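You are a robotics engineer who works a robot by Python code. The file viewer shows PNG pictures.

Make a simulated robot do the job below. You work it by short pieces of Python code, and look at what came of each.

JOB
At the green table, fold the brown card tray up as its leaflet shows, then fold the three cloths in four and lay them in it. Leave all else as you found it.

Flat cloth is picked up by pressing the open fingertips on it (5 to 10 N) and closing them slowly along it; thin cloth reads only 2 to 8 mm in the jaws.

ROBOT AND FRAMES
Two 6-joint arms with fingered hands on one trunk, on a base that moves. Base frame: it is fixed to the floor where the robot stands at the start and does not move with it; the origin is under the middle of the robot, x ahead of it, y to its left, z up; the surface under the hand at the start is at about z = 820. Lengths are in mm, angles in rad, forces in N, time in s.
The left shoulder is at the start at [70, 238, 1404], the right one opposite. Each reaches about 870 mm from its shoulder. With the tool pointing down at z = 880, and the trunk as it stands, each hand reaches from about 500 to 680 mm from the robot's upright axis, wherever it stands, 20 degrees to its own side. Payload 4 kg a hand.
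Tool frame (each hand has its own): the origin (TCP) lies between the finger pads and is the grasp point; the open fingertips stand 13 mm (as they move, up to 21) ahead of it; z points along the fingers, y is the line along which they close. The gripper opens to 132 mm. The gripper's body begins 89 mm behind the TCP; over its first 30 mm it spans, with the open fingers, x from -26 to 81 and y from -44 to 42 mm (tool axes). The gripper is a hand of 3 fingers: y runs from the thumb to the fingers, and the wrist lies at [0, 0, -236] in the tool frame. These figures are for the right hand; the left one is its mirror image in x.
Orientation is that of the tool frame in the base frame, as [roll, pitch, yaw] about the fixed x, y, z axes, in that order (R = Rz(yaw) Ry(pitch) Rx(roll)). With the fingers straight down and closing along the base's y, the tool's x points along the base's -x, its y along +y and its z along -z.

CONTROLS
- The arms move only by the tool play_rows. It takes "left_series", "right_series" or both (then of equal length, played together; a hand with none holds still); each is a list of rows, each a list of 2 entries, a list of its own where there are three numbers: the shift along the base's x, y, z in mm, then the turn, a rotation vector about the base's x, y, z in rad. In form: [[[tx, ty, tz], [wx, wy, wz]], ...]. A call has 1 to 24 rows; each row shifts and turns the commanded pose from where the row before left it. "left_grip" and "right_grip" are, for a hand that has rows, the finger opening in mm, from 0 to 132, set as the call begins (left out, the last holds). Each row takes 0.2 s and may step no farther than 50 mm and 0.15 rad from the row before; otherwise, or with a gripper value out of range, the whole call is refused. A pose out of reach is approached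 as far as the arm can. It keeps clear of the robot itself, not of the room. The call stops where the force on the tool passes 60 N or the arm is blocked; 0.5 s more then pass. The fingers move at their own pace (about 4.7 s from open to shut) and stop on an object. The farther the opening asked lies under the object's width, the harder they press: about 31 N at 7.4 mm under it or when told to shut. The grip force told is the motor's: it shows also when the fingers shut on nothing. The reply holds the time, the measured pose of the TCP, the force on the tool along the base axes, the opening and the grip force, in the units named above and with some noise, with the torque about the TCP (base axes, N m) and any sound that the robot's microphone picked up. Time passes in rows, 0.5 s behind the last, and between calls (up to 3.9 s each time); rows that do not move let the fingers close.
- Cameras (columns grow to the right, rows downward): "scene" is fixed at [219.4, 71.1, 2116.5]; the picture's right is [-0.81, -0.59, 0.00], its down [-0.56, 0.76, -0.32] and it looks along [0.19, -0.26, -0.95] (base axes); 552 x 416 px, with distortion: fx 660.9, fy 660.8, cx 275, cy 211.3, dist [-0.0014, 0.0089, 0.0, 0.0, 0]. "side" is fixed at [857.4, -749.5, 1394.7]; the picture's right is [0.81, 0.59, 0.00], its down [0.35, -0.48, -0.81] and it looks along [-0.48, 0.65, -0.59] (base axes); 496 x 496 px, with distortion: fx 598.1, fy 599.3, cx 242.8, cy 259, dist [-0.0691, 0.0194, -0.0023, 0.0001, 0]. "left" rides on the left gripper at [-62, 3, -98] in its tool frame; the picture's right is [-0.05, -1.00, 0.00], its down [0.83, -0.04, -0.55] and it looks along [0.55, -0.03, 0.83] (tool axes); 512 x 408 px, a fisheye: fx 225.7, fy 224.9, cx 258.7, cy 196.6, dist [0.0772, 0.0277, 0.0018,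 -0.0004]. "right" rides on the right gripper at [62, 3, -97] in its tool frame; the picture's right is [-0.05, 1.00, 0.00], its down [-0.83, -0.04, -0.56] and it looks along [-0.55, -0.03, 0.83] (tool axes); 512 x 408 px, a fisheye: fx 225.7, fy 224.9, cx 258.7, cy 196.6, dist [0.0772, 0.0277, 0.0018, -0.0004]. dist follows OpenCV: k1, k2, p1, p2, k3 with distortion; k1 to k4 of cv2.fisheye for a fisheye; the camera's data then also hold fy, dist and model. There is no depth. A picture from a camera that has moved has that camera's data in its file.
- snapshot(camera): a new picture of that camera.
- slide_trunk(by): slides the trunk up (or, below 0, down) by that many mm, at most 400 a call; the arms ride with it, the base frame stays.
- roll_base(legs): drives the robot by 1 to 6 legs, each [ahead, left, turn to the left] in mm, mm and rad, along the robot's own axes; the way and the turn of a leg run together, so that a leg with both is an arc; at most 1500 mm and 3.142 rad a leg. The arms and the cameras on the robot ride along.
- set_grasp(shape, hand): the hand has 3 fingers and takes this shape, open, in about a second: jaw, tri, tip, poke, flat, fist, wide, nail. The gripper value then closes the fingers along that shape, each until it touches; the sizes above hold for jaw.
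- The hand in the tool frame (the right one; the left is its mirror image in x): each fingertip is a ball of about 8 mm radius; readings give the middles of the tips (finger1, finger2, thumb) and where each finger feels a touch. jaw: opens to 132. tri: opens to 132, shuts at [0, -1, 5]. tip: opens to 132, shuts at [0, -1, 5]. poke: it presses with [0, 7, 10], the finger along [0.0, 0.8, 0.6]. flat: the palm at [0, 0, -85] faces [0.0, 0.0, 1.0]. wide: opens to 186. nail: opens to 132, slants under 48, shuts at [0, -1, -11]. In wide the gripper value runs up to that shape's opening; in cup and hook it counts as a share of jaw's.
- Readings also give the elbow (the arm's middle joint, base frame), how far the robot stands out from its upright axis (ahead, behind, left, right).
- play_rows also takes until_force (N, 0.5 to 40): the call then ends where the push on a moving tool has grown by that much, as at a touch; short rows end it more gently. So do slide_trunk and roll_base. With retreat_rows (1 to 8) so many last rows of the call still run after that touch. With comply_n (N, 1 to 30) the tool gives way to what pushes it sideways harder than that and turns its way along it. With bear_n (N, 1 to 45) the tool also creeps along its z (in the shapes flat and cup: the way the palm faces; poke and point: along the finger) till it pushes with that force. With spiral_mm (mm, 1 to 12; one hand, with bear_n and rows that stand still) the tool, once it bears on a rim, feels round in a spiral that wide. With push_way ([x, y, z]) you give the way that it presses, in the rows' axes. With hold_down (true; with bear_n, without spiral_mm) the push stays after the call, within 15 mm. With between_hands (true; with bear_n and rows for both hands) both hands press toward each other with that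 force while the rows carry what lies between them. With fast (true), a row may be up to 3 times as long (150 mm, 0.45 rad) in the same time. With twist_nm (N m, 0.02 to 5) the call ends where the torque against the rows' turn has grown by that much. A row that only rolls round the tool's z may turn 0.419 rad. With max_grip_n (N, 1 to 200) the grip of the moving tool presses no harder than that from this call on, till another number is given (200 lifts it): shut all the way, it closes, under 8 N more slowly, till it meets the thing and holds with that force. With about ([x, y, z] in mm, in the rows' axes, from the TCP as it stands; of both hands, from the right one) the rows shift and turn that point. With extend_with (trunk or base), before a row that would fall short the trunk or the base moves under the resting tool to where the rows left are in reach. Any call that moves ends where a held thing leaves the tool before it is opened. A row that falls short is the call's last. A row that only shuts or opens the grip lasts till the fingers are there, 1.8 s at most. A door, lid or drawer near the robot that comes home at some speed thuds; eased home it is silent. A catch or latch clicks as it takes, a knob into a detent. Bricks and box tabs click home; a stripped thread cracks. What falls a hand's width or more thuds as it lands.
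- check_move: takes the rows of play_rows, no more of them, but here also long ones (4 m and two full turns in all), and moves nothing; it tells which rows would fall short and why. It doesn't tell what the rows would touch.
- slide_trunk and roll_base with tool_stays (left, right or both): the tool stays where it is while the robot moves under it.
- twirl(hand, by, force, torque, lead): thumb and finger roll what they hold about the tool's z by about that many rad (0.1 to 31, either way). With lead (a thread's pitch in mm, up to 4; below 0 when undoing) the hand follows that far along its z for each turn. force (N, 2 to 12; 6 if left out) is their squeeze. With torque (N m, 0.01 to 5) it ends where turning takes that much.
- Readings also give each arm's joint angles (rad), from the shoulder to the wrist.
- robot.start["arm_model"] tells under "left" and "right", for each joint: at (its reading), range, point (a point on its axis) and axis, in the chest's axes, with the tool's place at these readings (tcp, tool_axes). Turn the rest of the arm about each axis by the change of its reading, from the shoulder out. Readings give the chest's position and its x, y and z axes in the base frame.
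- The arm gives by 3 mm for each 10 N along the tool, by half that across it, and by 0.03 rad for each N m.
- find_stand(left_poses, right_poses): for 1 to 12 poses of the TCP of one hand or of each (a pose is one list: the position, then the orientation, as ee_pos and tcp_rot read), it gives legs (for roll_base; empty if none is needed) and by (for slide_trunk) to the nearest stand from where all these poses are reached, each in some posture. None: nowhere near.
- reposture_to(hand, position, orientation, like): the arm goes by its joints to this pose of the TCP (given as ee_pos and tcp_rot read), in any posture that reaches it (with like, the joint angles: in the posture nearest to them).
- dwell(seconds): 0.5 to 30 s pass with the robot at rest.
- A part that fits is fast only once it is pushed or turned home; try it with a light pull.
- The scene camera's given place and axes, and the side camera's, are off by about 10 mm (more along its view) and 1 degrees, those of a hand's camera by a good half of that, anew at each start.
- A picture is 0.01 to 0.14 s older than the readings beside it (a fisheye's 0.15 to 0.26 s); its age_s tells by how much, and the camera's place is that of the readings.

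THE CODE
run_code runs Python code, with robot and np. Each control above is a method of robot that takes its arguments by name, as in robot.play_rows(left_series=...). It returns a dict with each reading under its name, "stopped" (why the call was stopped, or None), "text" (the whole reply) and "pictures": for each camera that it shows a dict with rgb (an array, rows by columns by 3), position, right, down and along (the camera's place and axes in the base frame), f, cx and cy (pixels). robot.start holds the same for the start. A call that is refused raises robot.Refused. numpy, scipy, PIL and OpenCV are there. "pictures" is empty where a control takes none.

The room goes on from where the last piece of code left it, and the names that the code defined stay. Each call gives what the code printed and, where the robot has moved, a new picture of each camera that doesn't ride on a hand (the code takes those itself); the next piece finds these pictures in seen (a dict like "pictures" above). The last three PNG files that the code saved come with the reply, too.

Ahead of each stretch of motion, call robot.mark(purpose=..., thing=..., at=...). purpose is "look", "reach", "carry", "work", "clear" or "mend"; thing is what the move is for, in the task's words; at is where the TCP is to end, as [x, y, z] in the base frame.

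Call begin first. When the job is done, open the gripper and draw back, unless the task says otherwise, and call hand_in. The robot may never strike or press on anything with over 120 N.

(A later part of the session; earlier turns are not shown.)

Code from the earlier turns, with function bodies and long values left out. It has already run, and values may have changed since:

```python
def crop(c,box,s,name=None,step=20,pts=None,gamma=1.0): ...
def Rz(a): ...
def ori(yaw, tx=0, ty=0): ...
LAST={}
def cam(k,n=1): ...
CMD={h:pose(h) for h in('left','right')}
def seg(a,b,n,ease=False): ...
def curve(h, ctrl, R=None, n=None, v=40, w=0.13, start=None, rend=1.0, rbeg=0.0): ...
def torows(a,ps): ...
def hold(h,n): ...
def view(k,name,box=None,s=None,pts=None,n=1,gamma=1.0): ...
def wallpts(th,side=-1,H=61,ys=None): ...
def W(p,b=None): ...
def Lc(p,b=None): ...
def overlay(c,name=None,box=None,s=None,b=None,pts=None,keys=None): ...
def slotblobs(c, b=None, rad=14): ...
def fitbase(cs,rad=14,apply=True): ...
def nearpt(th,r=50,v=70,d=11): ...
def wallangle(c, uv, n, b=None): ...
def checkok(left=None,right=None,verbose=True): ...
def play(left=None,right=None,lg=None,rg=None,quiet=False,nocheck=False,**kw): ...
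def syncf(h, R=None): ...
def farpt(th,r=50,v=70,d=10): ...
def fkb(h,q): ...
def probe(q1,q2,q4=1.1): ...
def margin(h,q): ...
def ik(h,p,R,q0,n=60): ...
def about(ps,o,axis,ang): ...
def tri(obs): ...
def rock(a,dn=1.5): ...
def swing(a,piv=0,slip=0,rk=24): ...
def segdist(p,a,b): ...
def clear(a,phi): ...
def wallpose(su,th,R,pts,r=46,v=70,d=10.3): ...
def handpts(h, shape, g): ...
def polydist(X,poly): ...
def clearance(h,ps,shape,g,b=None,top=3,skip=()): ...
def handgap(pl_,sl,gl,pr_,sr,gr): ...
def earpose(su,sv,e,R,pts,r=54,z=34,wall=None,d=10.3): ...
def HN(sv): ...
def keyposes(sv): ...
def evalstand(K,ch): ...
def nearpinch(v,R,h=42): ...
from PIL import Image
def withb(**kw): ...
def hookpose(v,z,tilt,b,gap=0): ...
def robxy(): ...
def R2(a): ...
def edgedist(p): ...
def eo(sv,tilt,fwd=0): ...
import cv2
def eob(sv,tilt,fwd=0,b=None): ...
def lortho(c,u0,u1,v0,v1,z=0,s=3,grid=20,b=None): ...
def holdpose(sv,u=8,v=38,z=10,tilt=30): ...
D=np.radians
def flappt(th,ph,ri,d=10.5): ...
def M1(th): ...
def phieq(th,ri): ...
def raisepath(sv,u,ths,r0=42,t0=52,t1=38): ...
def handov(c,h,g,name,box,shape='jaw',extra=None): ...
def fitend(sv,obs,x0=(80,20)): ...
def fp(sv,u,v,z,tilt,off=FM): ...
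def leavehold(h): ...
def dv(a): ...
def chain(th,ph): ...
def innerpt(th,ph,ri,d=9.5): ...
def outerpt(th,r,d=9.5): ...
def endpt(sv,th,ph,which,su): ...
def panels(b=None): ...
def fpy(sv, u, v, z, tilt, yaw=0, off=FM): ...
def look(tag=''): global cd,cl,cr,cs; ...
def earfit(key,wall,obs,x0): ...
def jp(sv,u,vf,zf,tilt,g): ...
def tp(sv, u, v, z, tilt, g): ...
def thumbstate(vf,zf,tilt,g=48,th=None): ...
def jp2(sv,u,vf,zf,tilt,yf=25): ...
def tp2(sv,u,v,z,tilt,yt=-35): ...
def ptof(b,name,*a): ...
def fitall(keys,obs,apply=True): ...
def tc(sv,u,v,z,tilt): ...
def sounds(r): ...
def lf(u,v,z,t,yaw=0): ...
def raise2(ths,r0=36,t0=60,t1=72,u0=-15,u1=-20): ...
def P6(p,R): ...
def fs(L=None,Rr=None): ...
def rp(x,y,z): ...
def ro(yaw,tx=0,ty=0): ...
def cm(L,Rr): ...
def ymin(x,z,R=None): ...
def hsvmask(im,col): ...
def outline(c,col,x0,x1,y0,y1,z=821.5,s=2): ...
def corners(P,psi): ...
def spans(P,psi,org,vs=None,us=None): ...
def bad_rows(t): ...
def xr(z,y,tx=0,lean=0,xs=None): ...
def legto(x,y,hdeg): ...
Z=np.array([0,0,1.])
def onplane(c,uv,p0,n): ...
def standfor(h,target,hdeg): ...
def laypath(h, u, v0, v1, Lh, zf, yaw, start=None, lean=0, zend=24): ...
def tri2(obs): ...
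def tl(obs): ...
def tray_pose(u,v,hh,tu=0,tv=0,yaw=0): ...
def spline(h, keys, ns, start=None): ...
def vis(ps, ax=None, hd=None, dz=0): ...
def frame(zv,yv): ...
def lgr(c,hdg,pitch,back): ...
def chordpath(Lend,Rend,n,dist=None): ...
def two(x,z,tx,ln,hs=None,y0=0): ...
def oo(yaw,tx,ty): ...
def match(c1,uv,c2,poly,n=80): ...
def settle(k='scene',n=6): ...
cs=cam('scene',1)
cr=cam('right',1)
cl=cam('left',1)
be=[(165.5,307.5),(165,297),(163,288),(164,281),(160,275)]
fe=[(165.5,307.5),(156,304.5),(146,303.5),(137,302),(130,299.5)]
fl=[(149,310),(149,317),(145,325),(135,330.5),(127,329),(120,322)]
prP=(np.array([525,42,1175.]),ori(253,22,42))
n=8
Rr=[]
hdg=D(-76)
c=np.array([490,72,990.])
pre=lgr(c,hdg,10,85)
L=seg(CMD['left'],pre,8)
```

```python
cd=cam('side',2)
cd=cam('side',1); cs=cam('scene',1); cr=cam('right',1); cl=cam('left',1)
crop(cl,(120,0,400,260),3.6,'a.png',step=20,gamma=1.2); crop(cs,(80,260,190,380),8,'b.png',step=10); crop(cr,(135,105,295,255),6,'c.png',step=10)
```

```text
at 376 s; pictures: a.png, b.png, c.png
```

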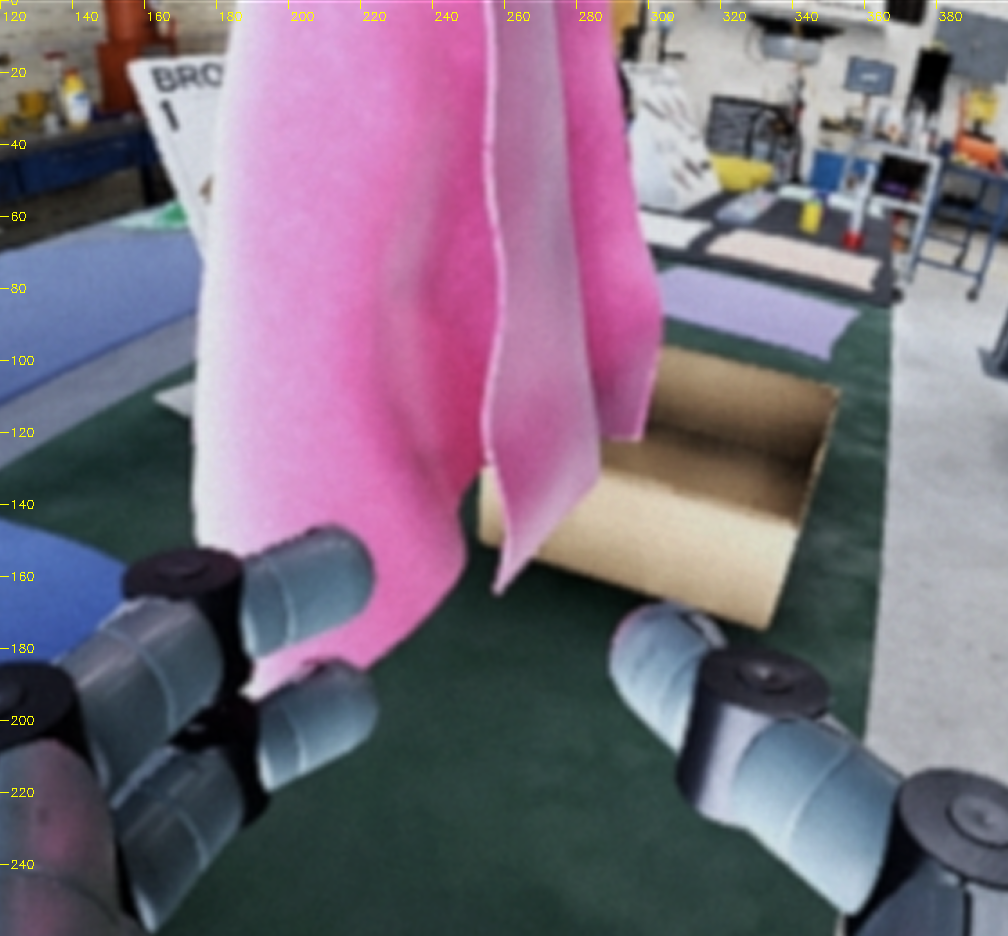

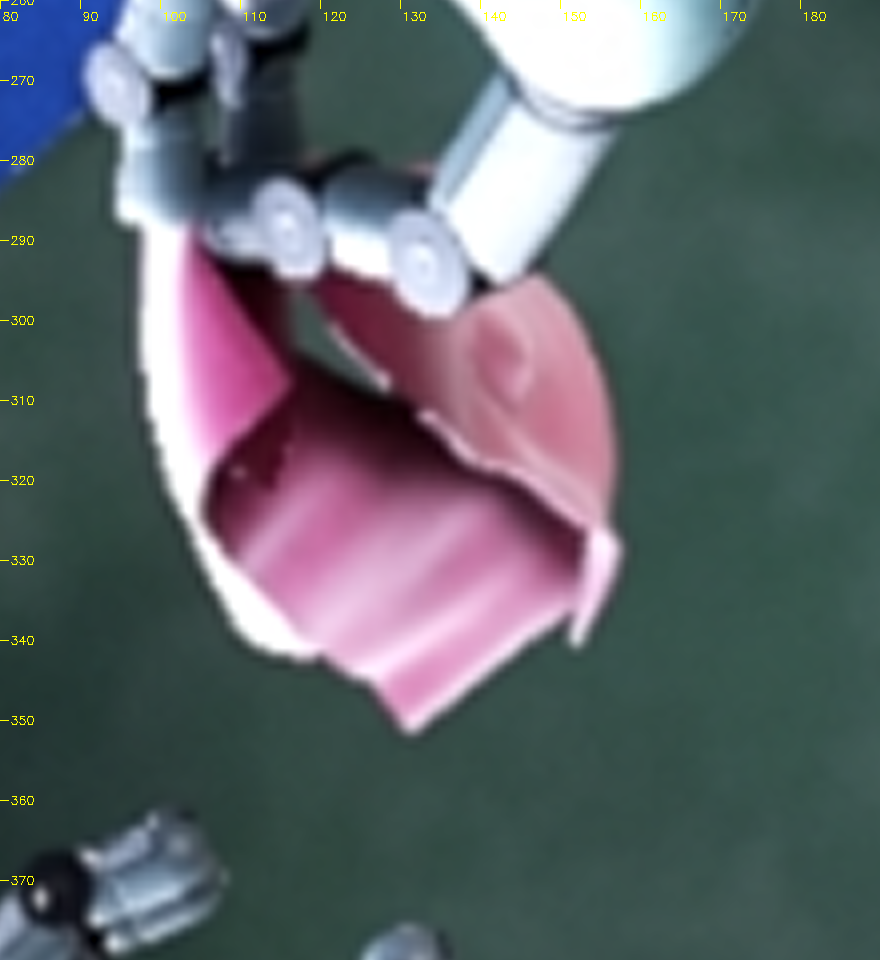

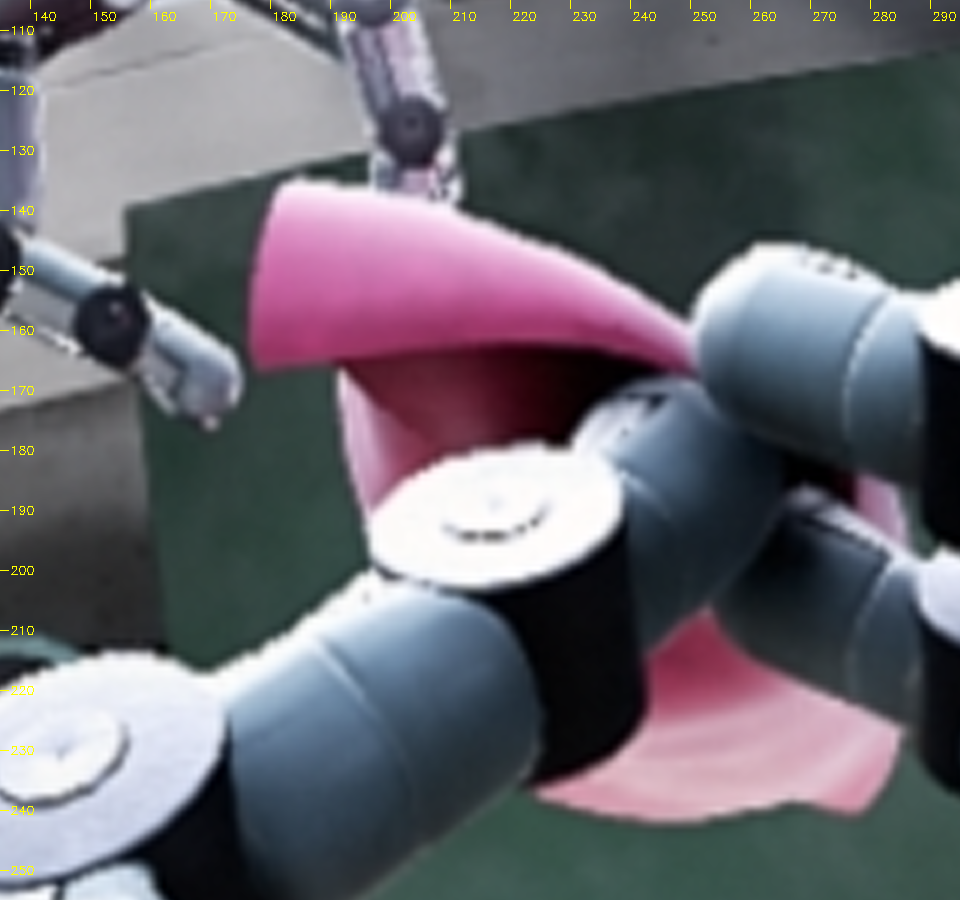

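```python
print(tri2([(cl,(258,165)),(cs,(131.3,351.5))])); C=tri([(cl,(258,165)),(cs,(131.3,351.5))])
be=[(131.3,351.5),(141,343.5),(152,335.5)]; fe=[(131.3,351.5),(126,345),(120,342),(112,334),(105,324)]
for uv in [(270,150),(286,133)]: print('bottom',uv,match(cl,uv,cs,be))
for uv in [(260,150),(255,125),(257,100)]: print('free',uv,match(cl,uv,cs,fe))
fl=[(100,315),(105,328),(109,338),(114,342),(121,341.5)]
for uv in [(189,193),(174,145),(215,160)]: print('flute',uv,match(cl,uv,cs,fl))
```

```text
(array([480., 108., 985.]), [array([1. , 0.4]), array([-0.4, -0.3])])
bottom (270, 150) (array([475.,  96., 992.]), np.float64(0.0), array([137., 347.]))
bottom (286, 133) (array([467.,  70., 995.]), np.float64(0.0), array([150., 337.]))
free (260, 150) (array([480., 107., 997.]), np.float64(0.0), array([130., 350.]))
free (255, 125) (array([ 486.,  104., 1015.]), np.float64(0.0), array([126., 345.]))
free (257, 100) (array([ 485.,  104., 1033.]), np.float64(0.0), array([124., 344.]))
flute (189, 193) (array([545., 110., 940.]), np.float64(0.0), array([107., 333.]))
flute (174, 145) (array([563.,  93., 980.]), np.float64(0.0), array([100., 316.]))
flute (215, 160) (array([513., 113., 986.]), np.float64(0.0), array([114., 342.]))
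at 376 s; pictures: none, as the robot has not moved
```

```python
gp=np.array([478,94.6,1004.]); hdg=D(-95)
g=lgr(gp,hdg,8,4.5); pre=lgr(gp,hdg,8,40)
L=seg(CMD['left'],pre,3)[0:3]
L=[L[0],L[1],((L[2][0]+lgr(gp,hdg,8,24)[0])/2,L[2][1]),lgr(gp,hdg,8,16),g]+[g]*4
r=play(left=L,lg=0,max_grip_n=15)
print(LAST['left_fingertips'])
cs=cam('scene',1); cl=cam('left',1)
crop(cl,(140,40,400,280),4,'b.png',step=20,gamma=1.0); crop(cs,(70,270,210,400),7,'c.png',step=10,gamma=1.0)
```

```text
t 378.3 stopped: None
  left [ 478.6   98.8 1004.1] [3.108 1.431 1.452] F [ 0.6 -0.6  0. ] T [-0.02  0.01 -0.14] gap 0.0 1.8
  > left joints allow a turn about the tool's z of: [2.793, -3.142]
[[-11.5, 6.2, 7.0], [11.3, 7.8, 5.8], [0.2, -6.8, 4.8]]
at 379 s; pictures: scene, side, b.png, c.png
```

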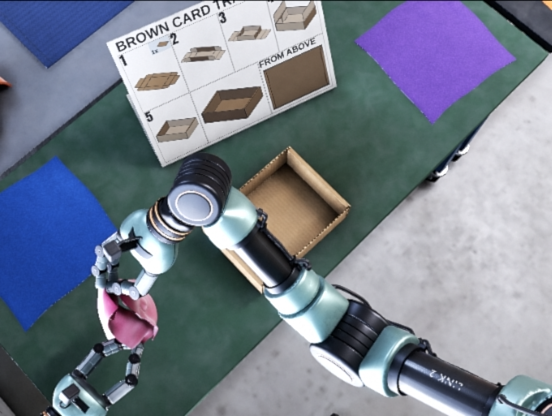

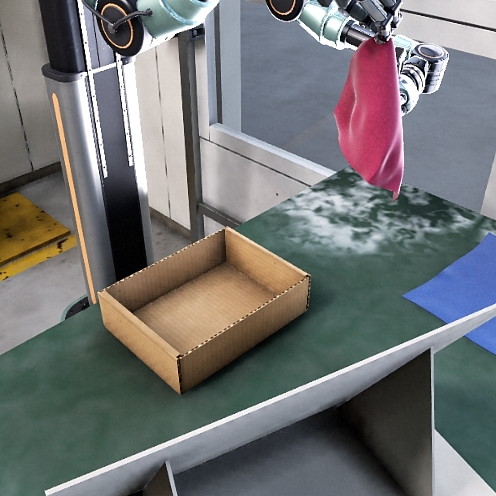

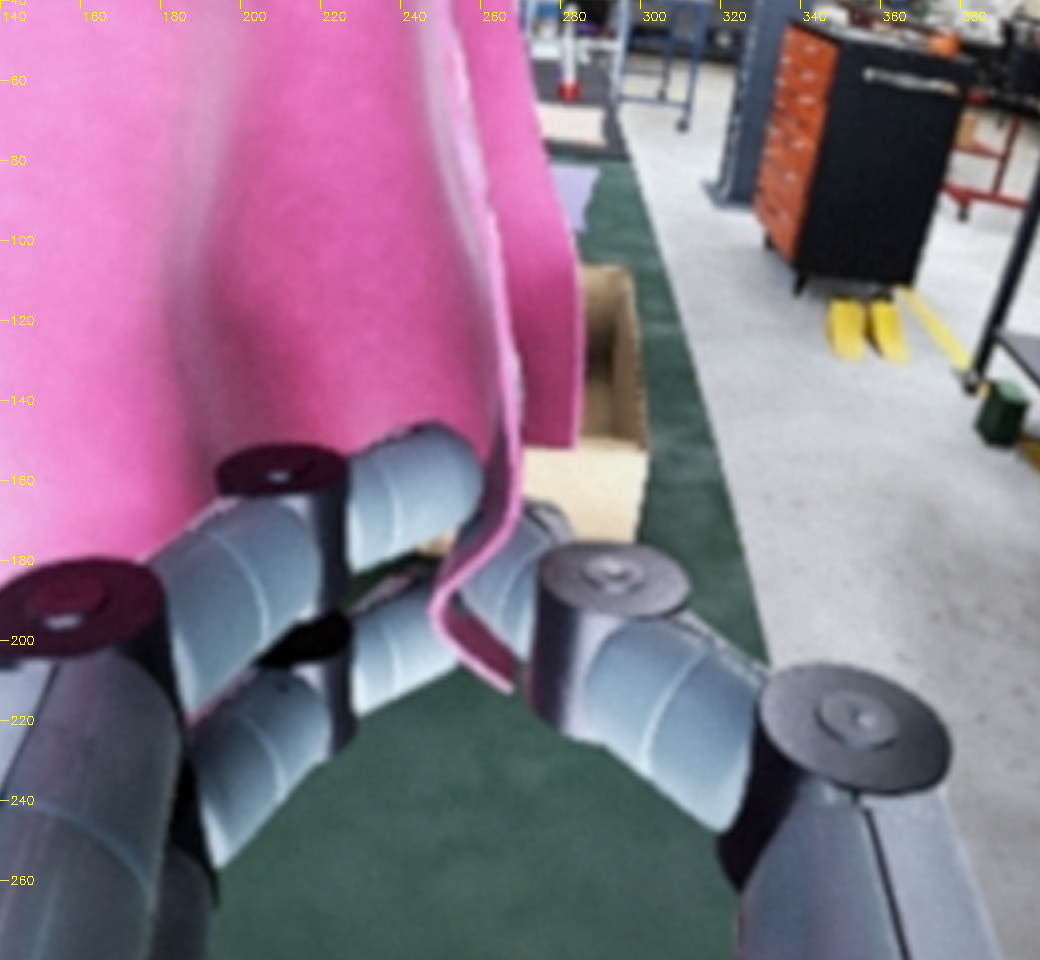

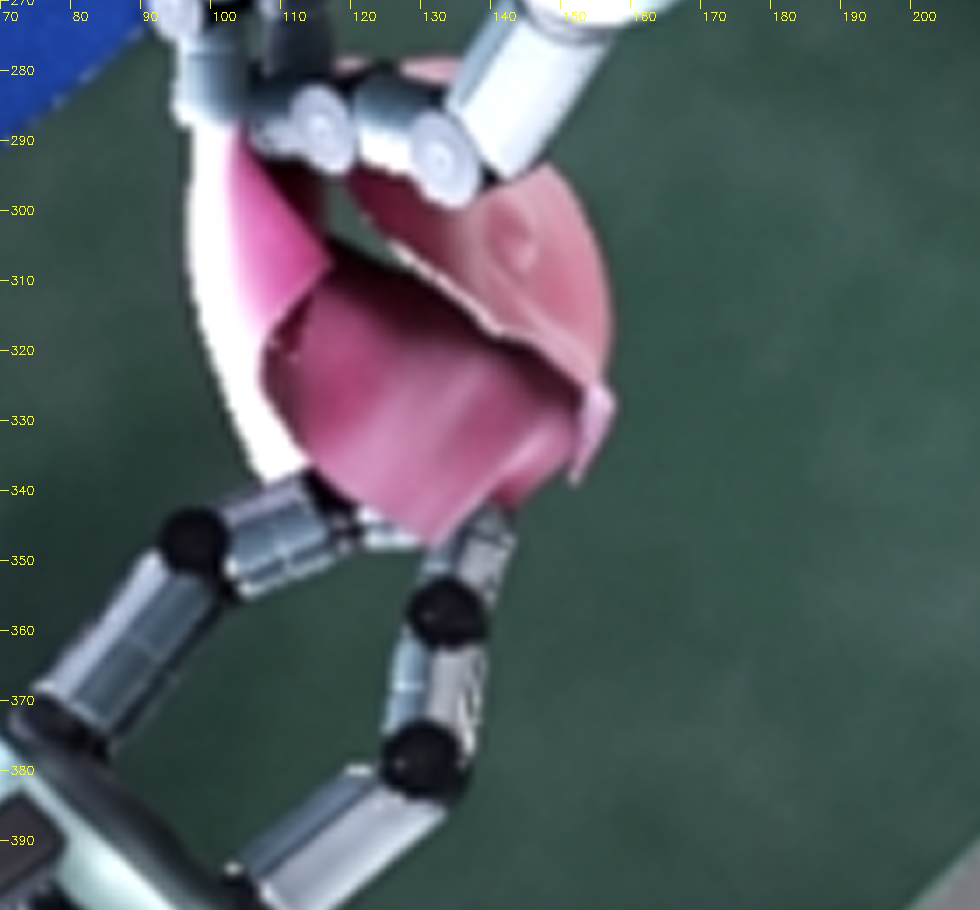

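```python
A=(rp(650,105,1200),ro(-90,30,-28))
Bp=rp(650,20,1040); B=lgr(Bp,D(-5.5+84),25,0); B=(B[0],B[1]@Rz(np.pi))
print(B[1][:,1],B[1][:,0])
print(np.linalg.norm(CMD['left'][0]-CMD['right'][0]),np.linalg.norm(A[0]-B[0]))
# go by way of a level chord
M=(rp(645,135,1115),ro(-90,24,-42)),(rp(645,-47,1115),ro(-90,18,52))
L1,R1=chordpath(M[0],M[1],8)
sv=dict(CMD); CMD['left'],CMD['right']=L1[-1],R1[-1]; L2,R2_=chordpath(A,B,8); CMD.update(sv)
L=L1+L2; Rr=R1+R2_
print(bad_rows(cm(L,Rr)),[handgap(a,'jaw',0,b,'jaw',0)[0] for a,b in zip(L,Rr)])
print(max(np.linalg.norm(r_[1]) for r_ in torows(CMD['left'],L)),max(np.linalg.norm(r_[1]) for r_ in torows(CMD['right'],Rr)))
```

```text
[ 0.98  -0.199  0.   ] [0.084 0.414 0.906]
185.6160647939321 181.1767093199344
{'left': ([], ''), 'right': ([], '')} [146.9, 146.7, 146.2, 146.4, 147.1, 146.2, 144.8, 144.0, 143.9, 144.1, 144.8, 146.0, 146.2, 143.9, 132.7, 124.8]
0.12183177397509348 0.046287334278913815
at 379 s; pictures: scene, side
```

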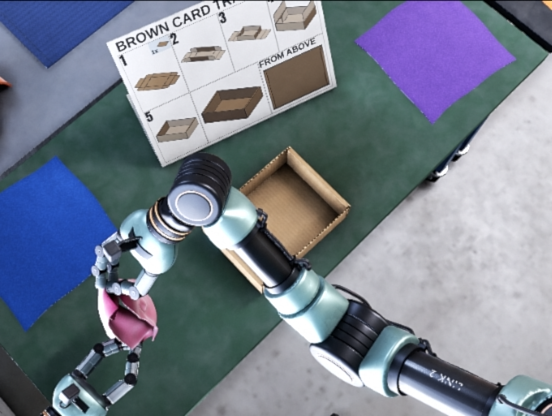

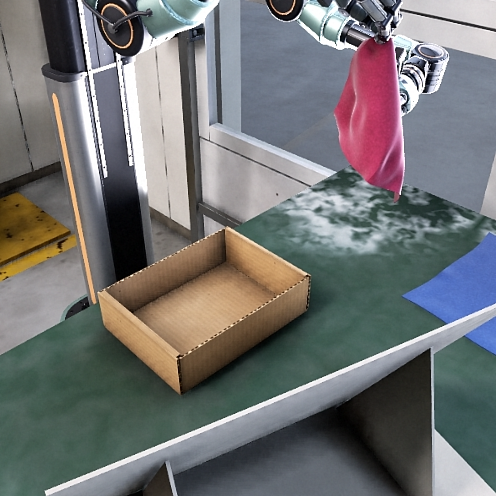

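```python
L,Rr=chordpath(A,B,15)
ok=checkok(L,Rr)
if not ok: L=L1+L2; Rr=R1+R2_
print(ok,min(handgap(a,'jaw',0,b,'jaw',0)[0] for a,b in zip(L,Rr)))
robot.mark(purpose='mend',thing='pink cloth: hand it over to the left hand',at=[float(v) for v in A[0]])
r=play(left=L,right=Rr,lg=0,max_grip_n=15)
print(LAST['left_fingertips'])
cd=cam('side',1); cs=cam('scene',1); cr=cam('right',1); cl=cam('left',1)
crop(cd,(290,0,490,260),3.8,'a.png',step=10,gamma=0.9); crop(cr,(100,0,420,320),3,'b.png',step=20)
```

```text
True 124.8
t 382.5 stopped: None
  left [ 542.5  176.7 1200.3] [2.616 0.433 1.356] F [ 0.2 -0.3 -0.5] T [-0.02  0.02 -0.02] gap 0.0 14.8
  right [ 534.7   92.8 1039.3] [ 3.138 -1.133  1.374] F [-0.7  0.  -0.2] T [ 0.04 -0.06 -0.12] gap 0.0 15.0
  > left joints allow a turn about the tool's z of: [3.142, -2.618]
  > right joints allow a turn about the tool's z of: [2.793, -2.967]
[[-11.8, 5.5, 7.2], [11.7, 1.8, 4.5], [0.4, -3.3, 3.7]]
at 383 s; pictures: scene, side, a.png, b.png
```

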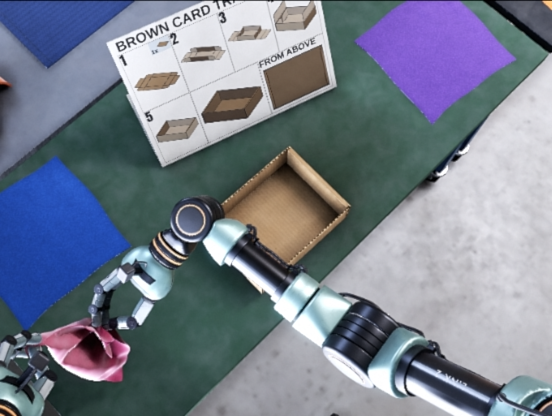

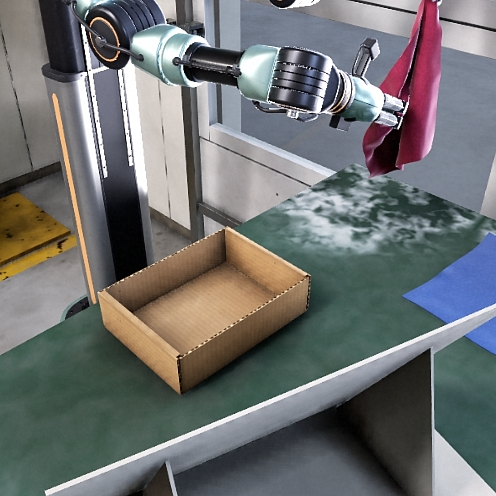

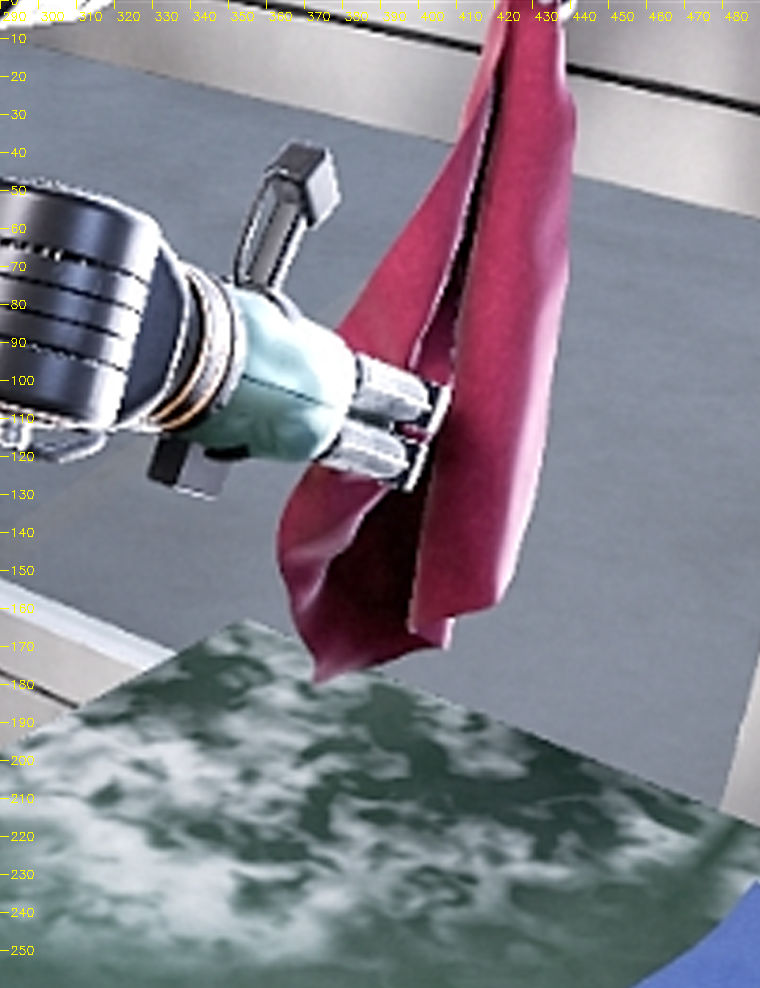

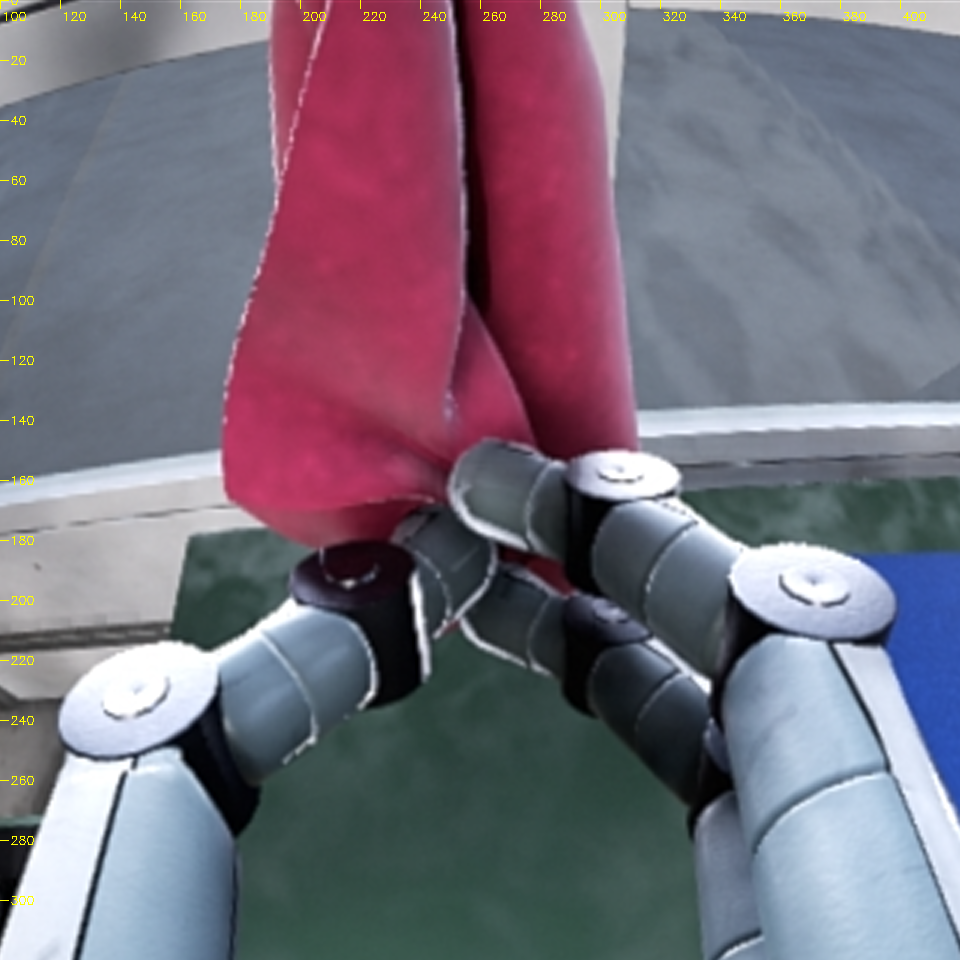

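```python
def rgr(c,hdg,pitch,back):
    q=lgr(c,hdg,pitch,back); return (q[0],q[1]@Rz(np.pi))
pre=rgr([528,130,985],D(80),12,85)
Rr=hold('right',2)+curve('right',[CMD['right'][0]-CMD['right'][1][:,2]*-1*-25+Z*0,pre[0]],pre[1],n=5)
r=play(right=Rr,rg=38)
```

```text
t 388.7 stopped: None
  right [ 513.9   47.8 1002.1] [ 3.128 -1.365  1.407] F [-0.8  0.2 -0.2] T [ 0.03 -0.03 -0.15] gap 37.8 0.1
  > right joints allow a turn about the tool's z of: [3.142, -2.618]
at 389 s; pictures: scene, side
```

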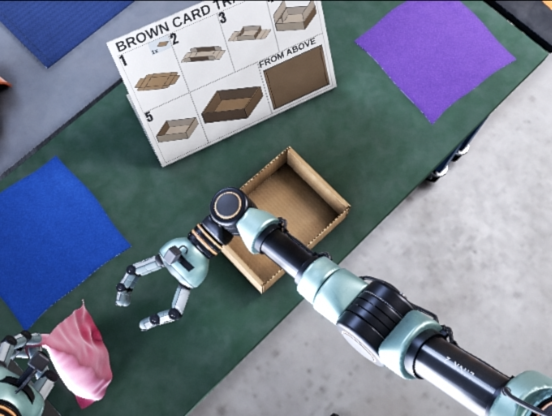

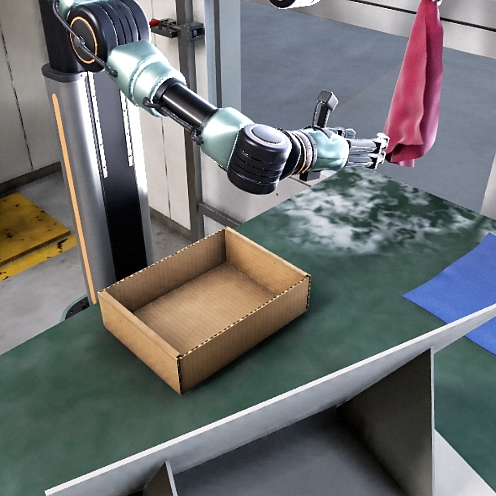

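```python
cd=cam('side',3)
cd=cam('side',1); cs=cam('scene',1); cr=cam('right',1); cl=cam('left',1)
crop(cd,(330,0,490,240),4,'a.png',step=10,gamma=0.8); crop(cr,(120,0,400,280),3.5,'b.png',step=20,gamma=0.8)
Image.fromarray(np.hstack([crop(cs,(10,300,150,416),5,step=10),crop(cl,(150,40,382,272),2.5,step=20)])).save('c.png')
```

```text
at 391 s; pictures: a.png, b.png, c.png
```

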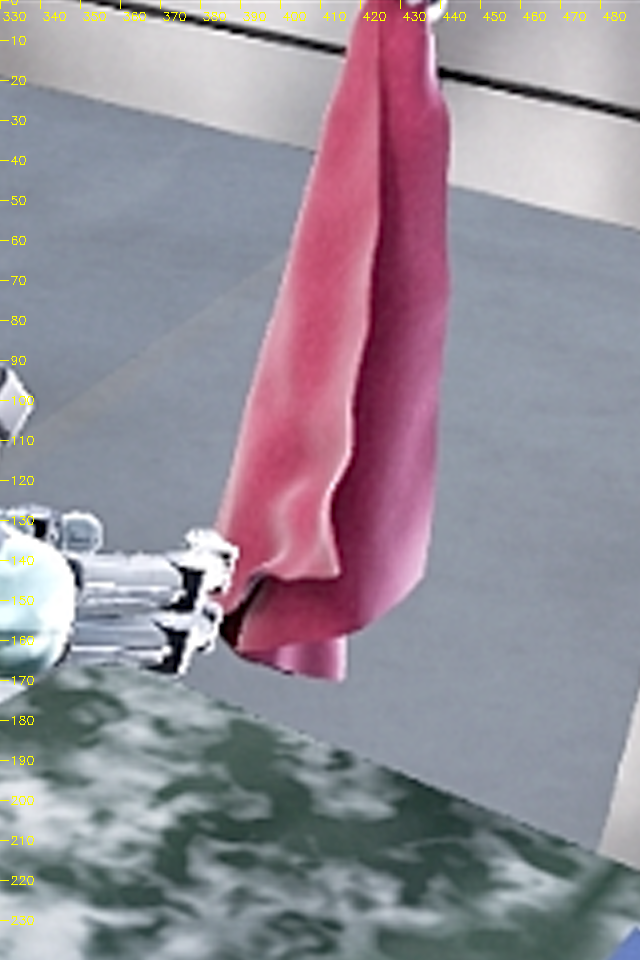

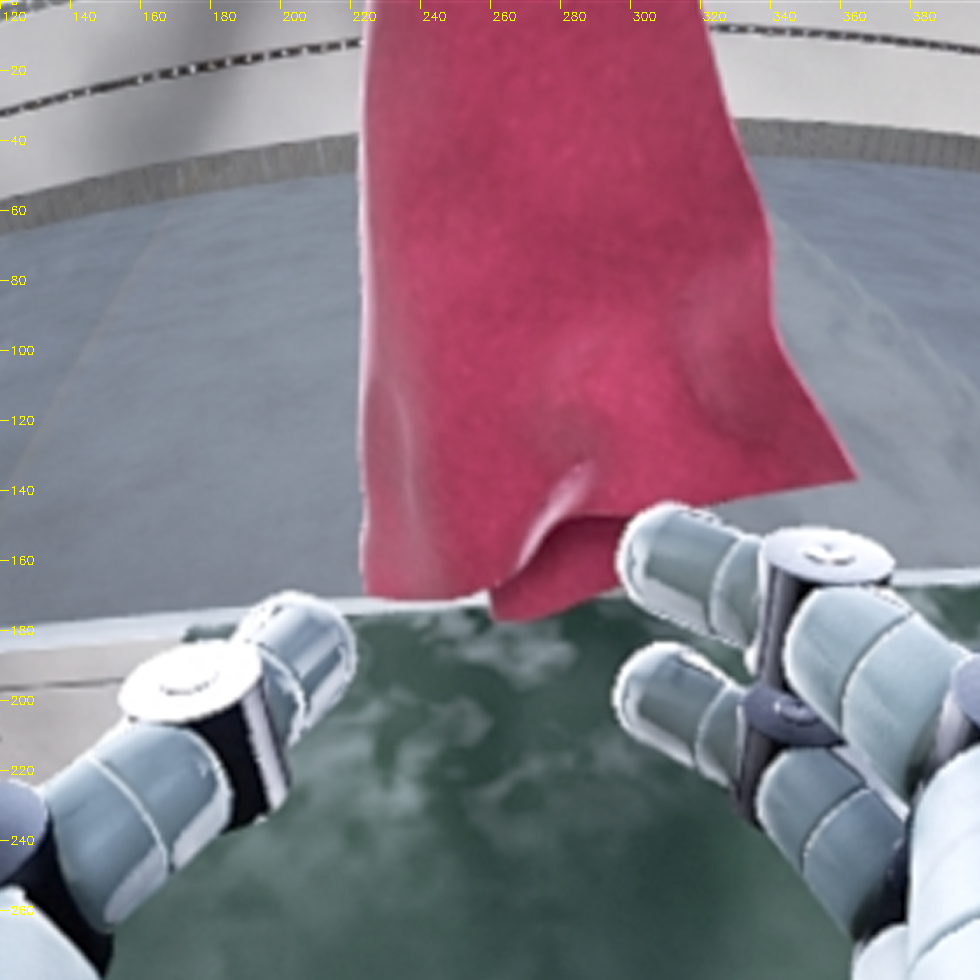

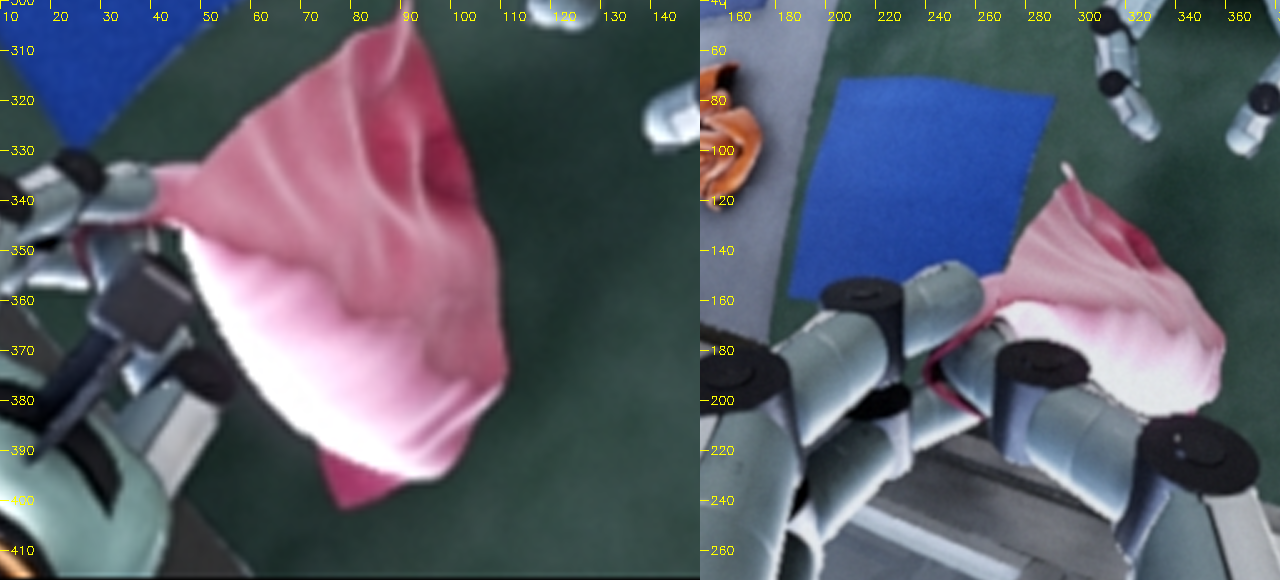

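```python
obs=[(cr,(365,137)),(cd,(414.5,144)),(cl,(296,105))]; print(tri2(obs)); C=tri(obs)
print('bottom',tri2([(cr,(283,147.5)),(cd,(395.5,143.5))]))
print('free',tri2([(cr,(341,95)),(cd,(413,122))]))
a=CMD['left']
for dz,ang in((-25,-40),(-35,-45)):
    T=Rz(D(ang)); A=(a[0]+np.array([0,0,dz]),T@a[1]); c=A[0]+T@(C-a[0])
    g=rgr(c+[0,12,15],D(82),10,0)
    print(dz,ang,np.round(c),bad_rows(cm(seg(a,A,4),[rgr(c+[0,12,15],D(82),10,70),g])))
```

```text
(array([ 587.,   72., 1008.]), [array([-0.1,  0. ]), array([-1.9,  0.1]), array([-1.9,  0.7])])
bottom (array([545., 112., 981.]), [array([ 0.1, -0.9]), array([-0.3,  0.4])])
free (array([ 575.,   91., 1031.]), [array([-0.3, -4.2]), array([-0.5,  1.7])])
-25 -40 [509.  68. 983.] {'left': ([], ''), 'right': ([], '')}
-35 -45 [500.  72. 973.] {'left': ([], ''), 'right': ([], '')}
at 393 s; pictures: scene, side
```

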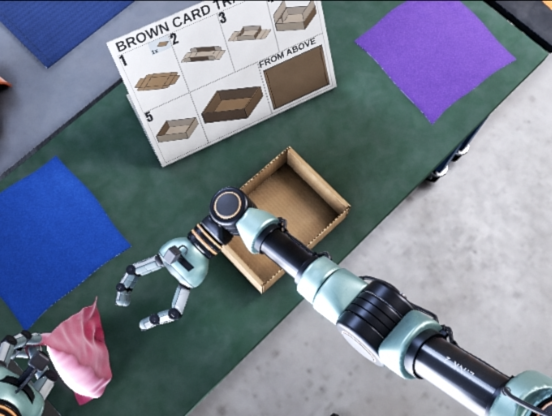

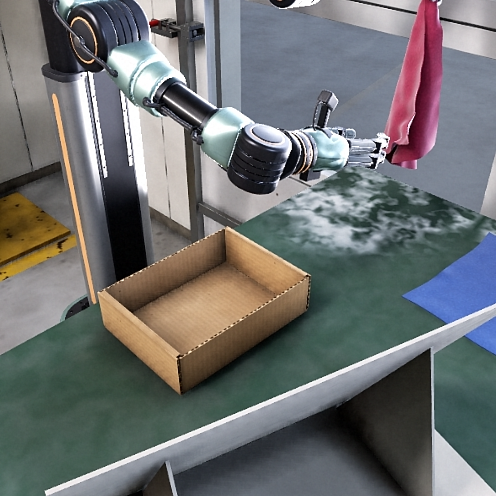

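```python
T=Rz(D(-44)); A=(a[0]+np.array([0,0,-20]),T@a[1]); c=A[0]+T@(C-a[0]); print(c)
pre=rgr(c+[0,12,10],D(86),18,68)
L=hold('left',1)+seg(a,A,9,ease=True); Rr=seg(CMD['right'],pre,4)
robot.mark(purpose='mend',thing='pink cloth: take the neighbouring corner flat with the right hand',at=[float(v) for v in c])
r=play(left=L,right=Rr)
```

```text
[501.898  70.805 987.67 ]
t 395.0 stopped: None
  left [ 542.4  176.9 1180.1] [2.618 0.433 0.593] F [ 0.3 -0.4  0.1] T [ 0.06  0.05 -0.03] gap 0.0 15.3
  right [ 498.2   17.6 1018.4] [-3.136 -1.255  1.496] F [-0.6  0.2 -0.3] T [ 0.04 -0.03 -0.1 ] gap 37.8 0.1
  > left joints allow a turn about the tool's z of: [2.443, -3.316]
  > right joints allow a turn about the tool's z of: [3.142, -2.793]
at 395 s; pictures: scene, side
```

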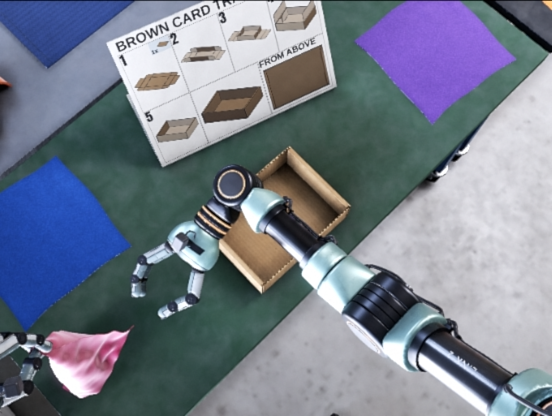

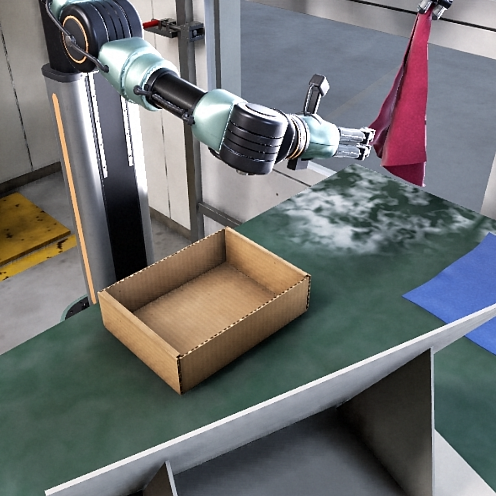

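```python
cd=cam('side',3)
cd=cam('side',1); cs=cam('scene',1); cr=cam('right',1); cl=cam('left',1)
crop(cd,(330,40,450,200),6,'a.png',step=10,gamma=0.8); crop(cr,(150,20,370,240),4.5,'b.png',step=10,gamma=0.8)
Image.fromarray(np.hstack([crop(cs,(50,300,170,400),6,step=10),crop(cl,(240,70,360,190),5,step=10)])).save('c.png')
```

```text
at 395 s; pictures: a.png, b.png, c.png
```

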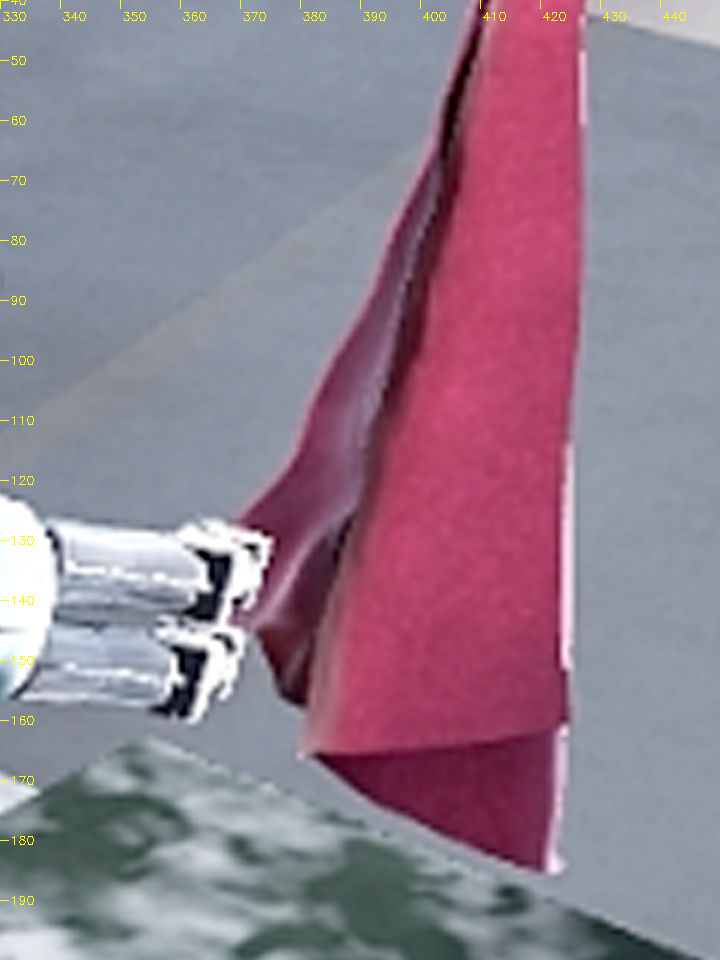

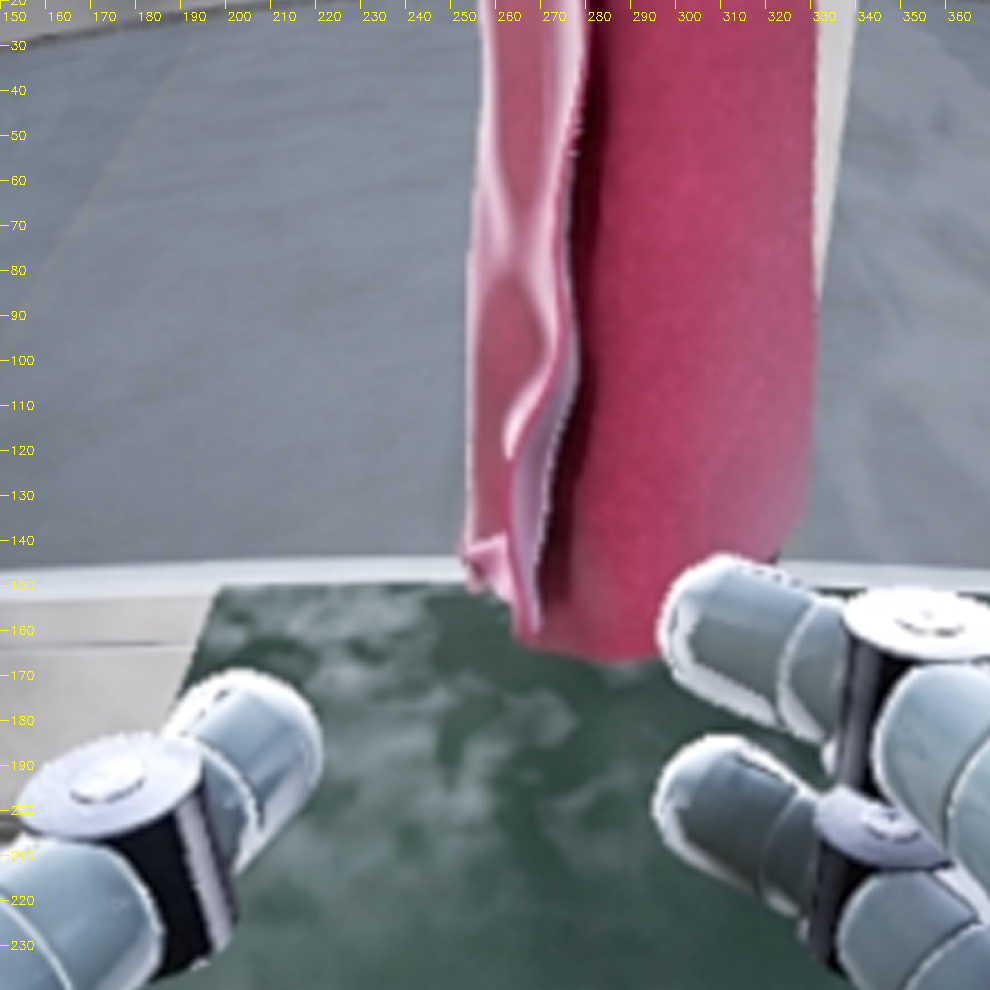

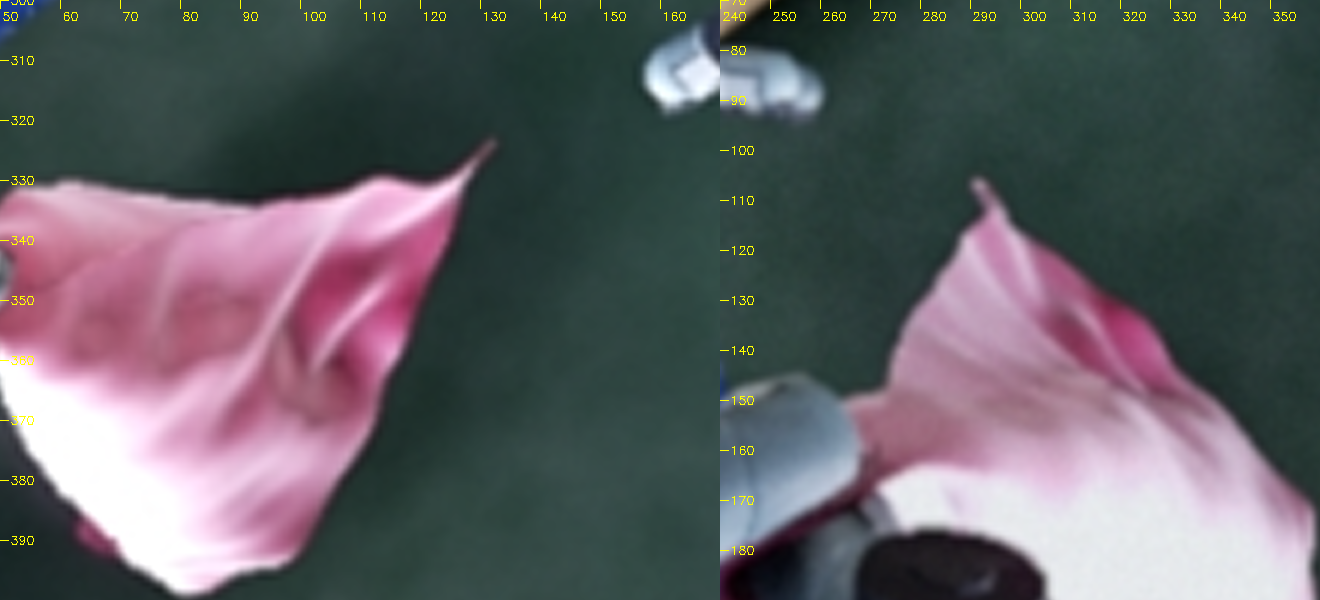

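```python
cs=cam('scene',1); cd=cam('side',1); cl=cam('left',1); cr=cam('right',1)
a=crop(cr,(160,40,380,260),3.5); b=crop(cl,(180,20,400,240),3.5)
Image.fromarray(np.hstack([a,b])).save('a.png')
a=crop(cs,(40,240,220,416),4); b=crop(cd,(250,0,470,176*220/180),4*180/220)
h=min(a.shape[0],b.shape[0]); Image.fromarray(np.hstack([a[:h],b[:h]])).save('b.png')
Image.fromarray(np.hstack([cv2.resize(cs['rgb'],(828,624)),cv2.resize(cd['rgb'],(624,624))])).save('c.png')
print(tri2([(cr,(268.5,160.5)),(cs,(132.5,323)),(cl,(291,105.5))]))
```

```text
(array([507.,  69., 989.]), [array([-1.9, -0.5]), array([ 0.5, -0.5]), array([-0.5,  1.1])])
at 395 s; pictures: a.png, b.png, c.png
```

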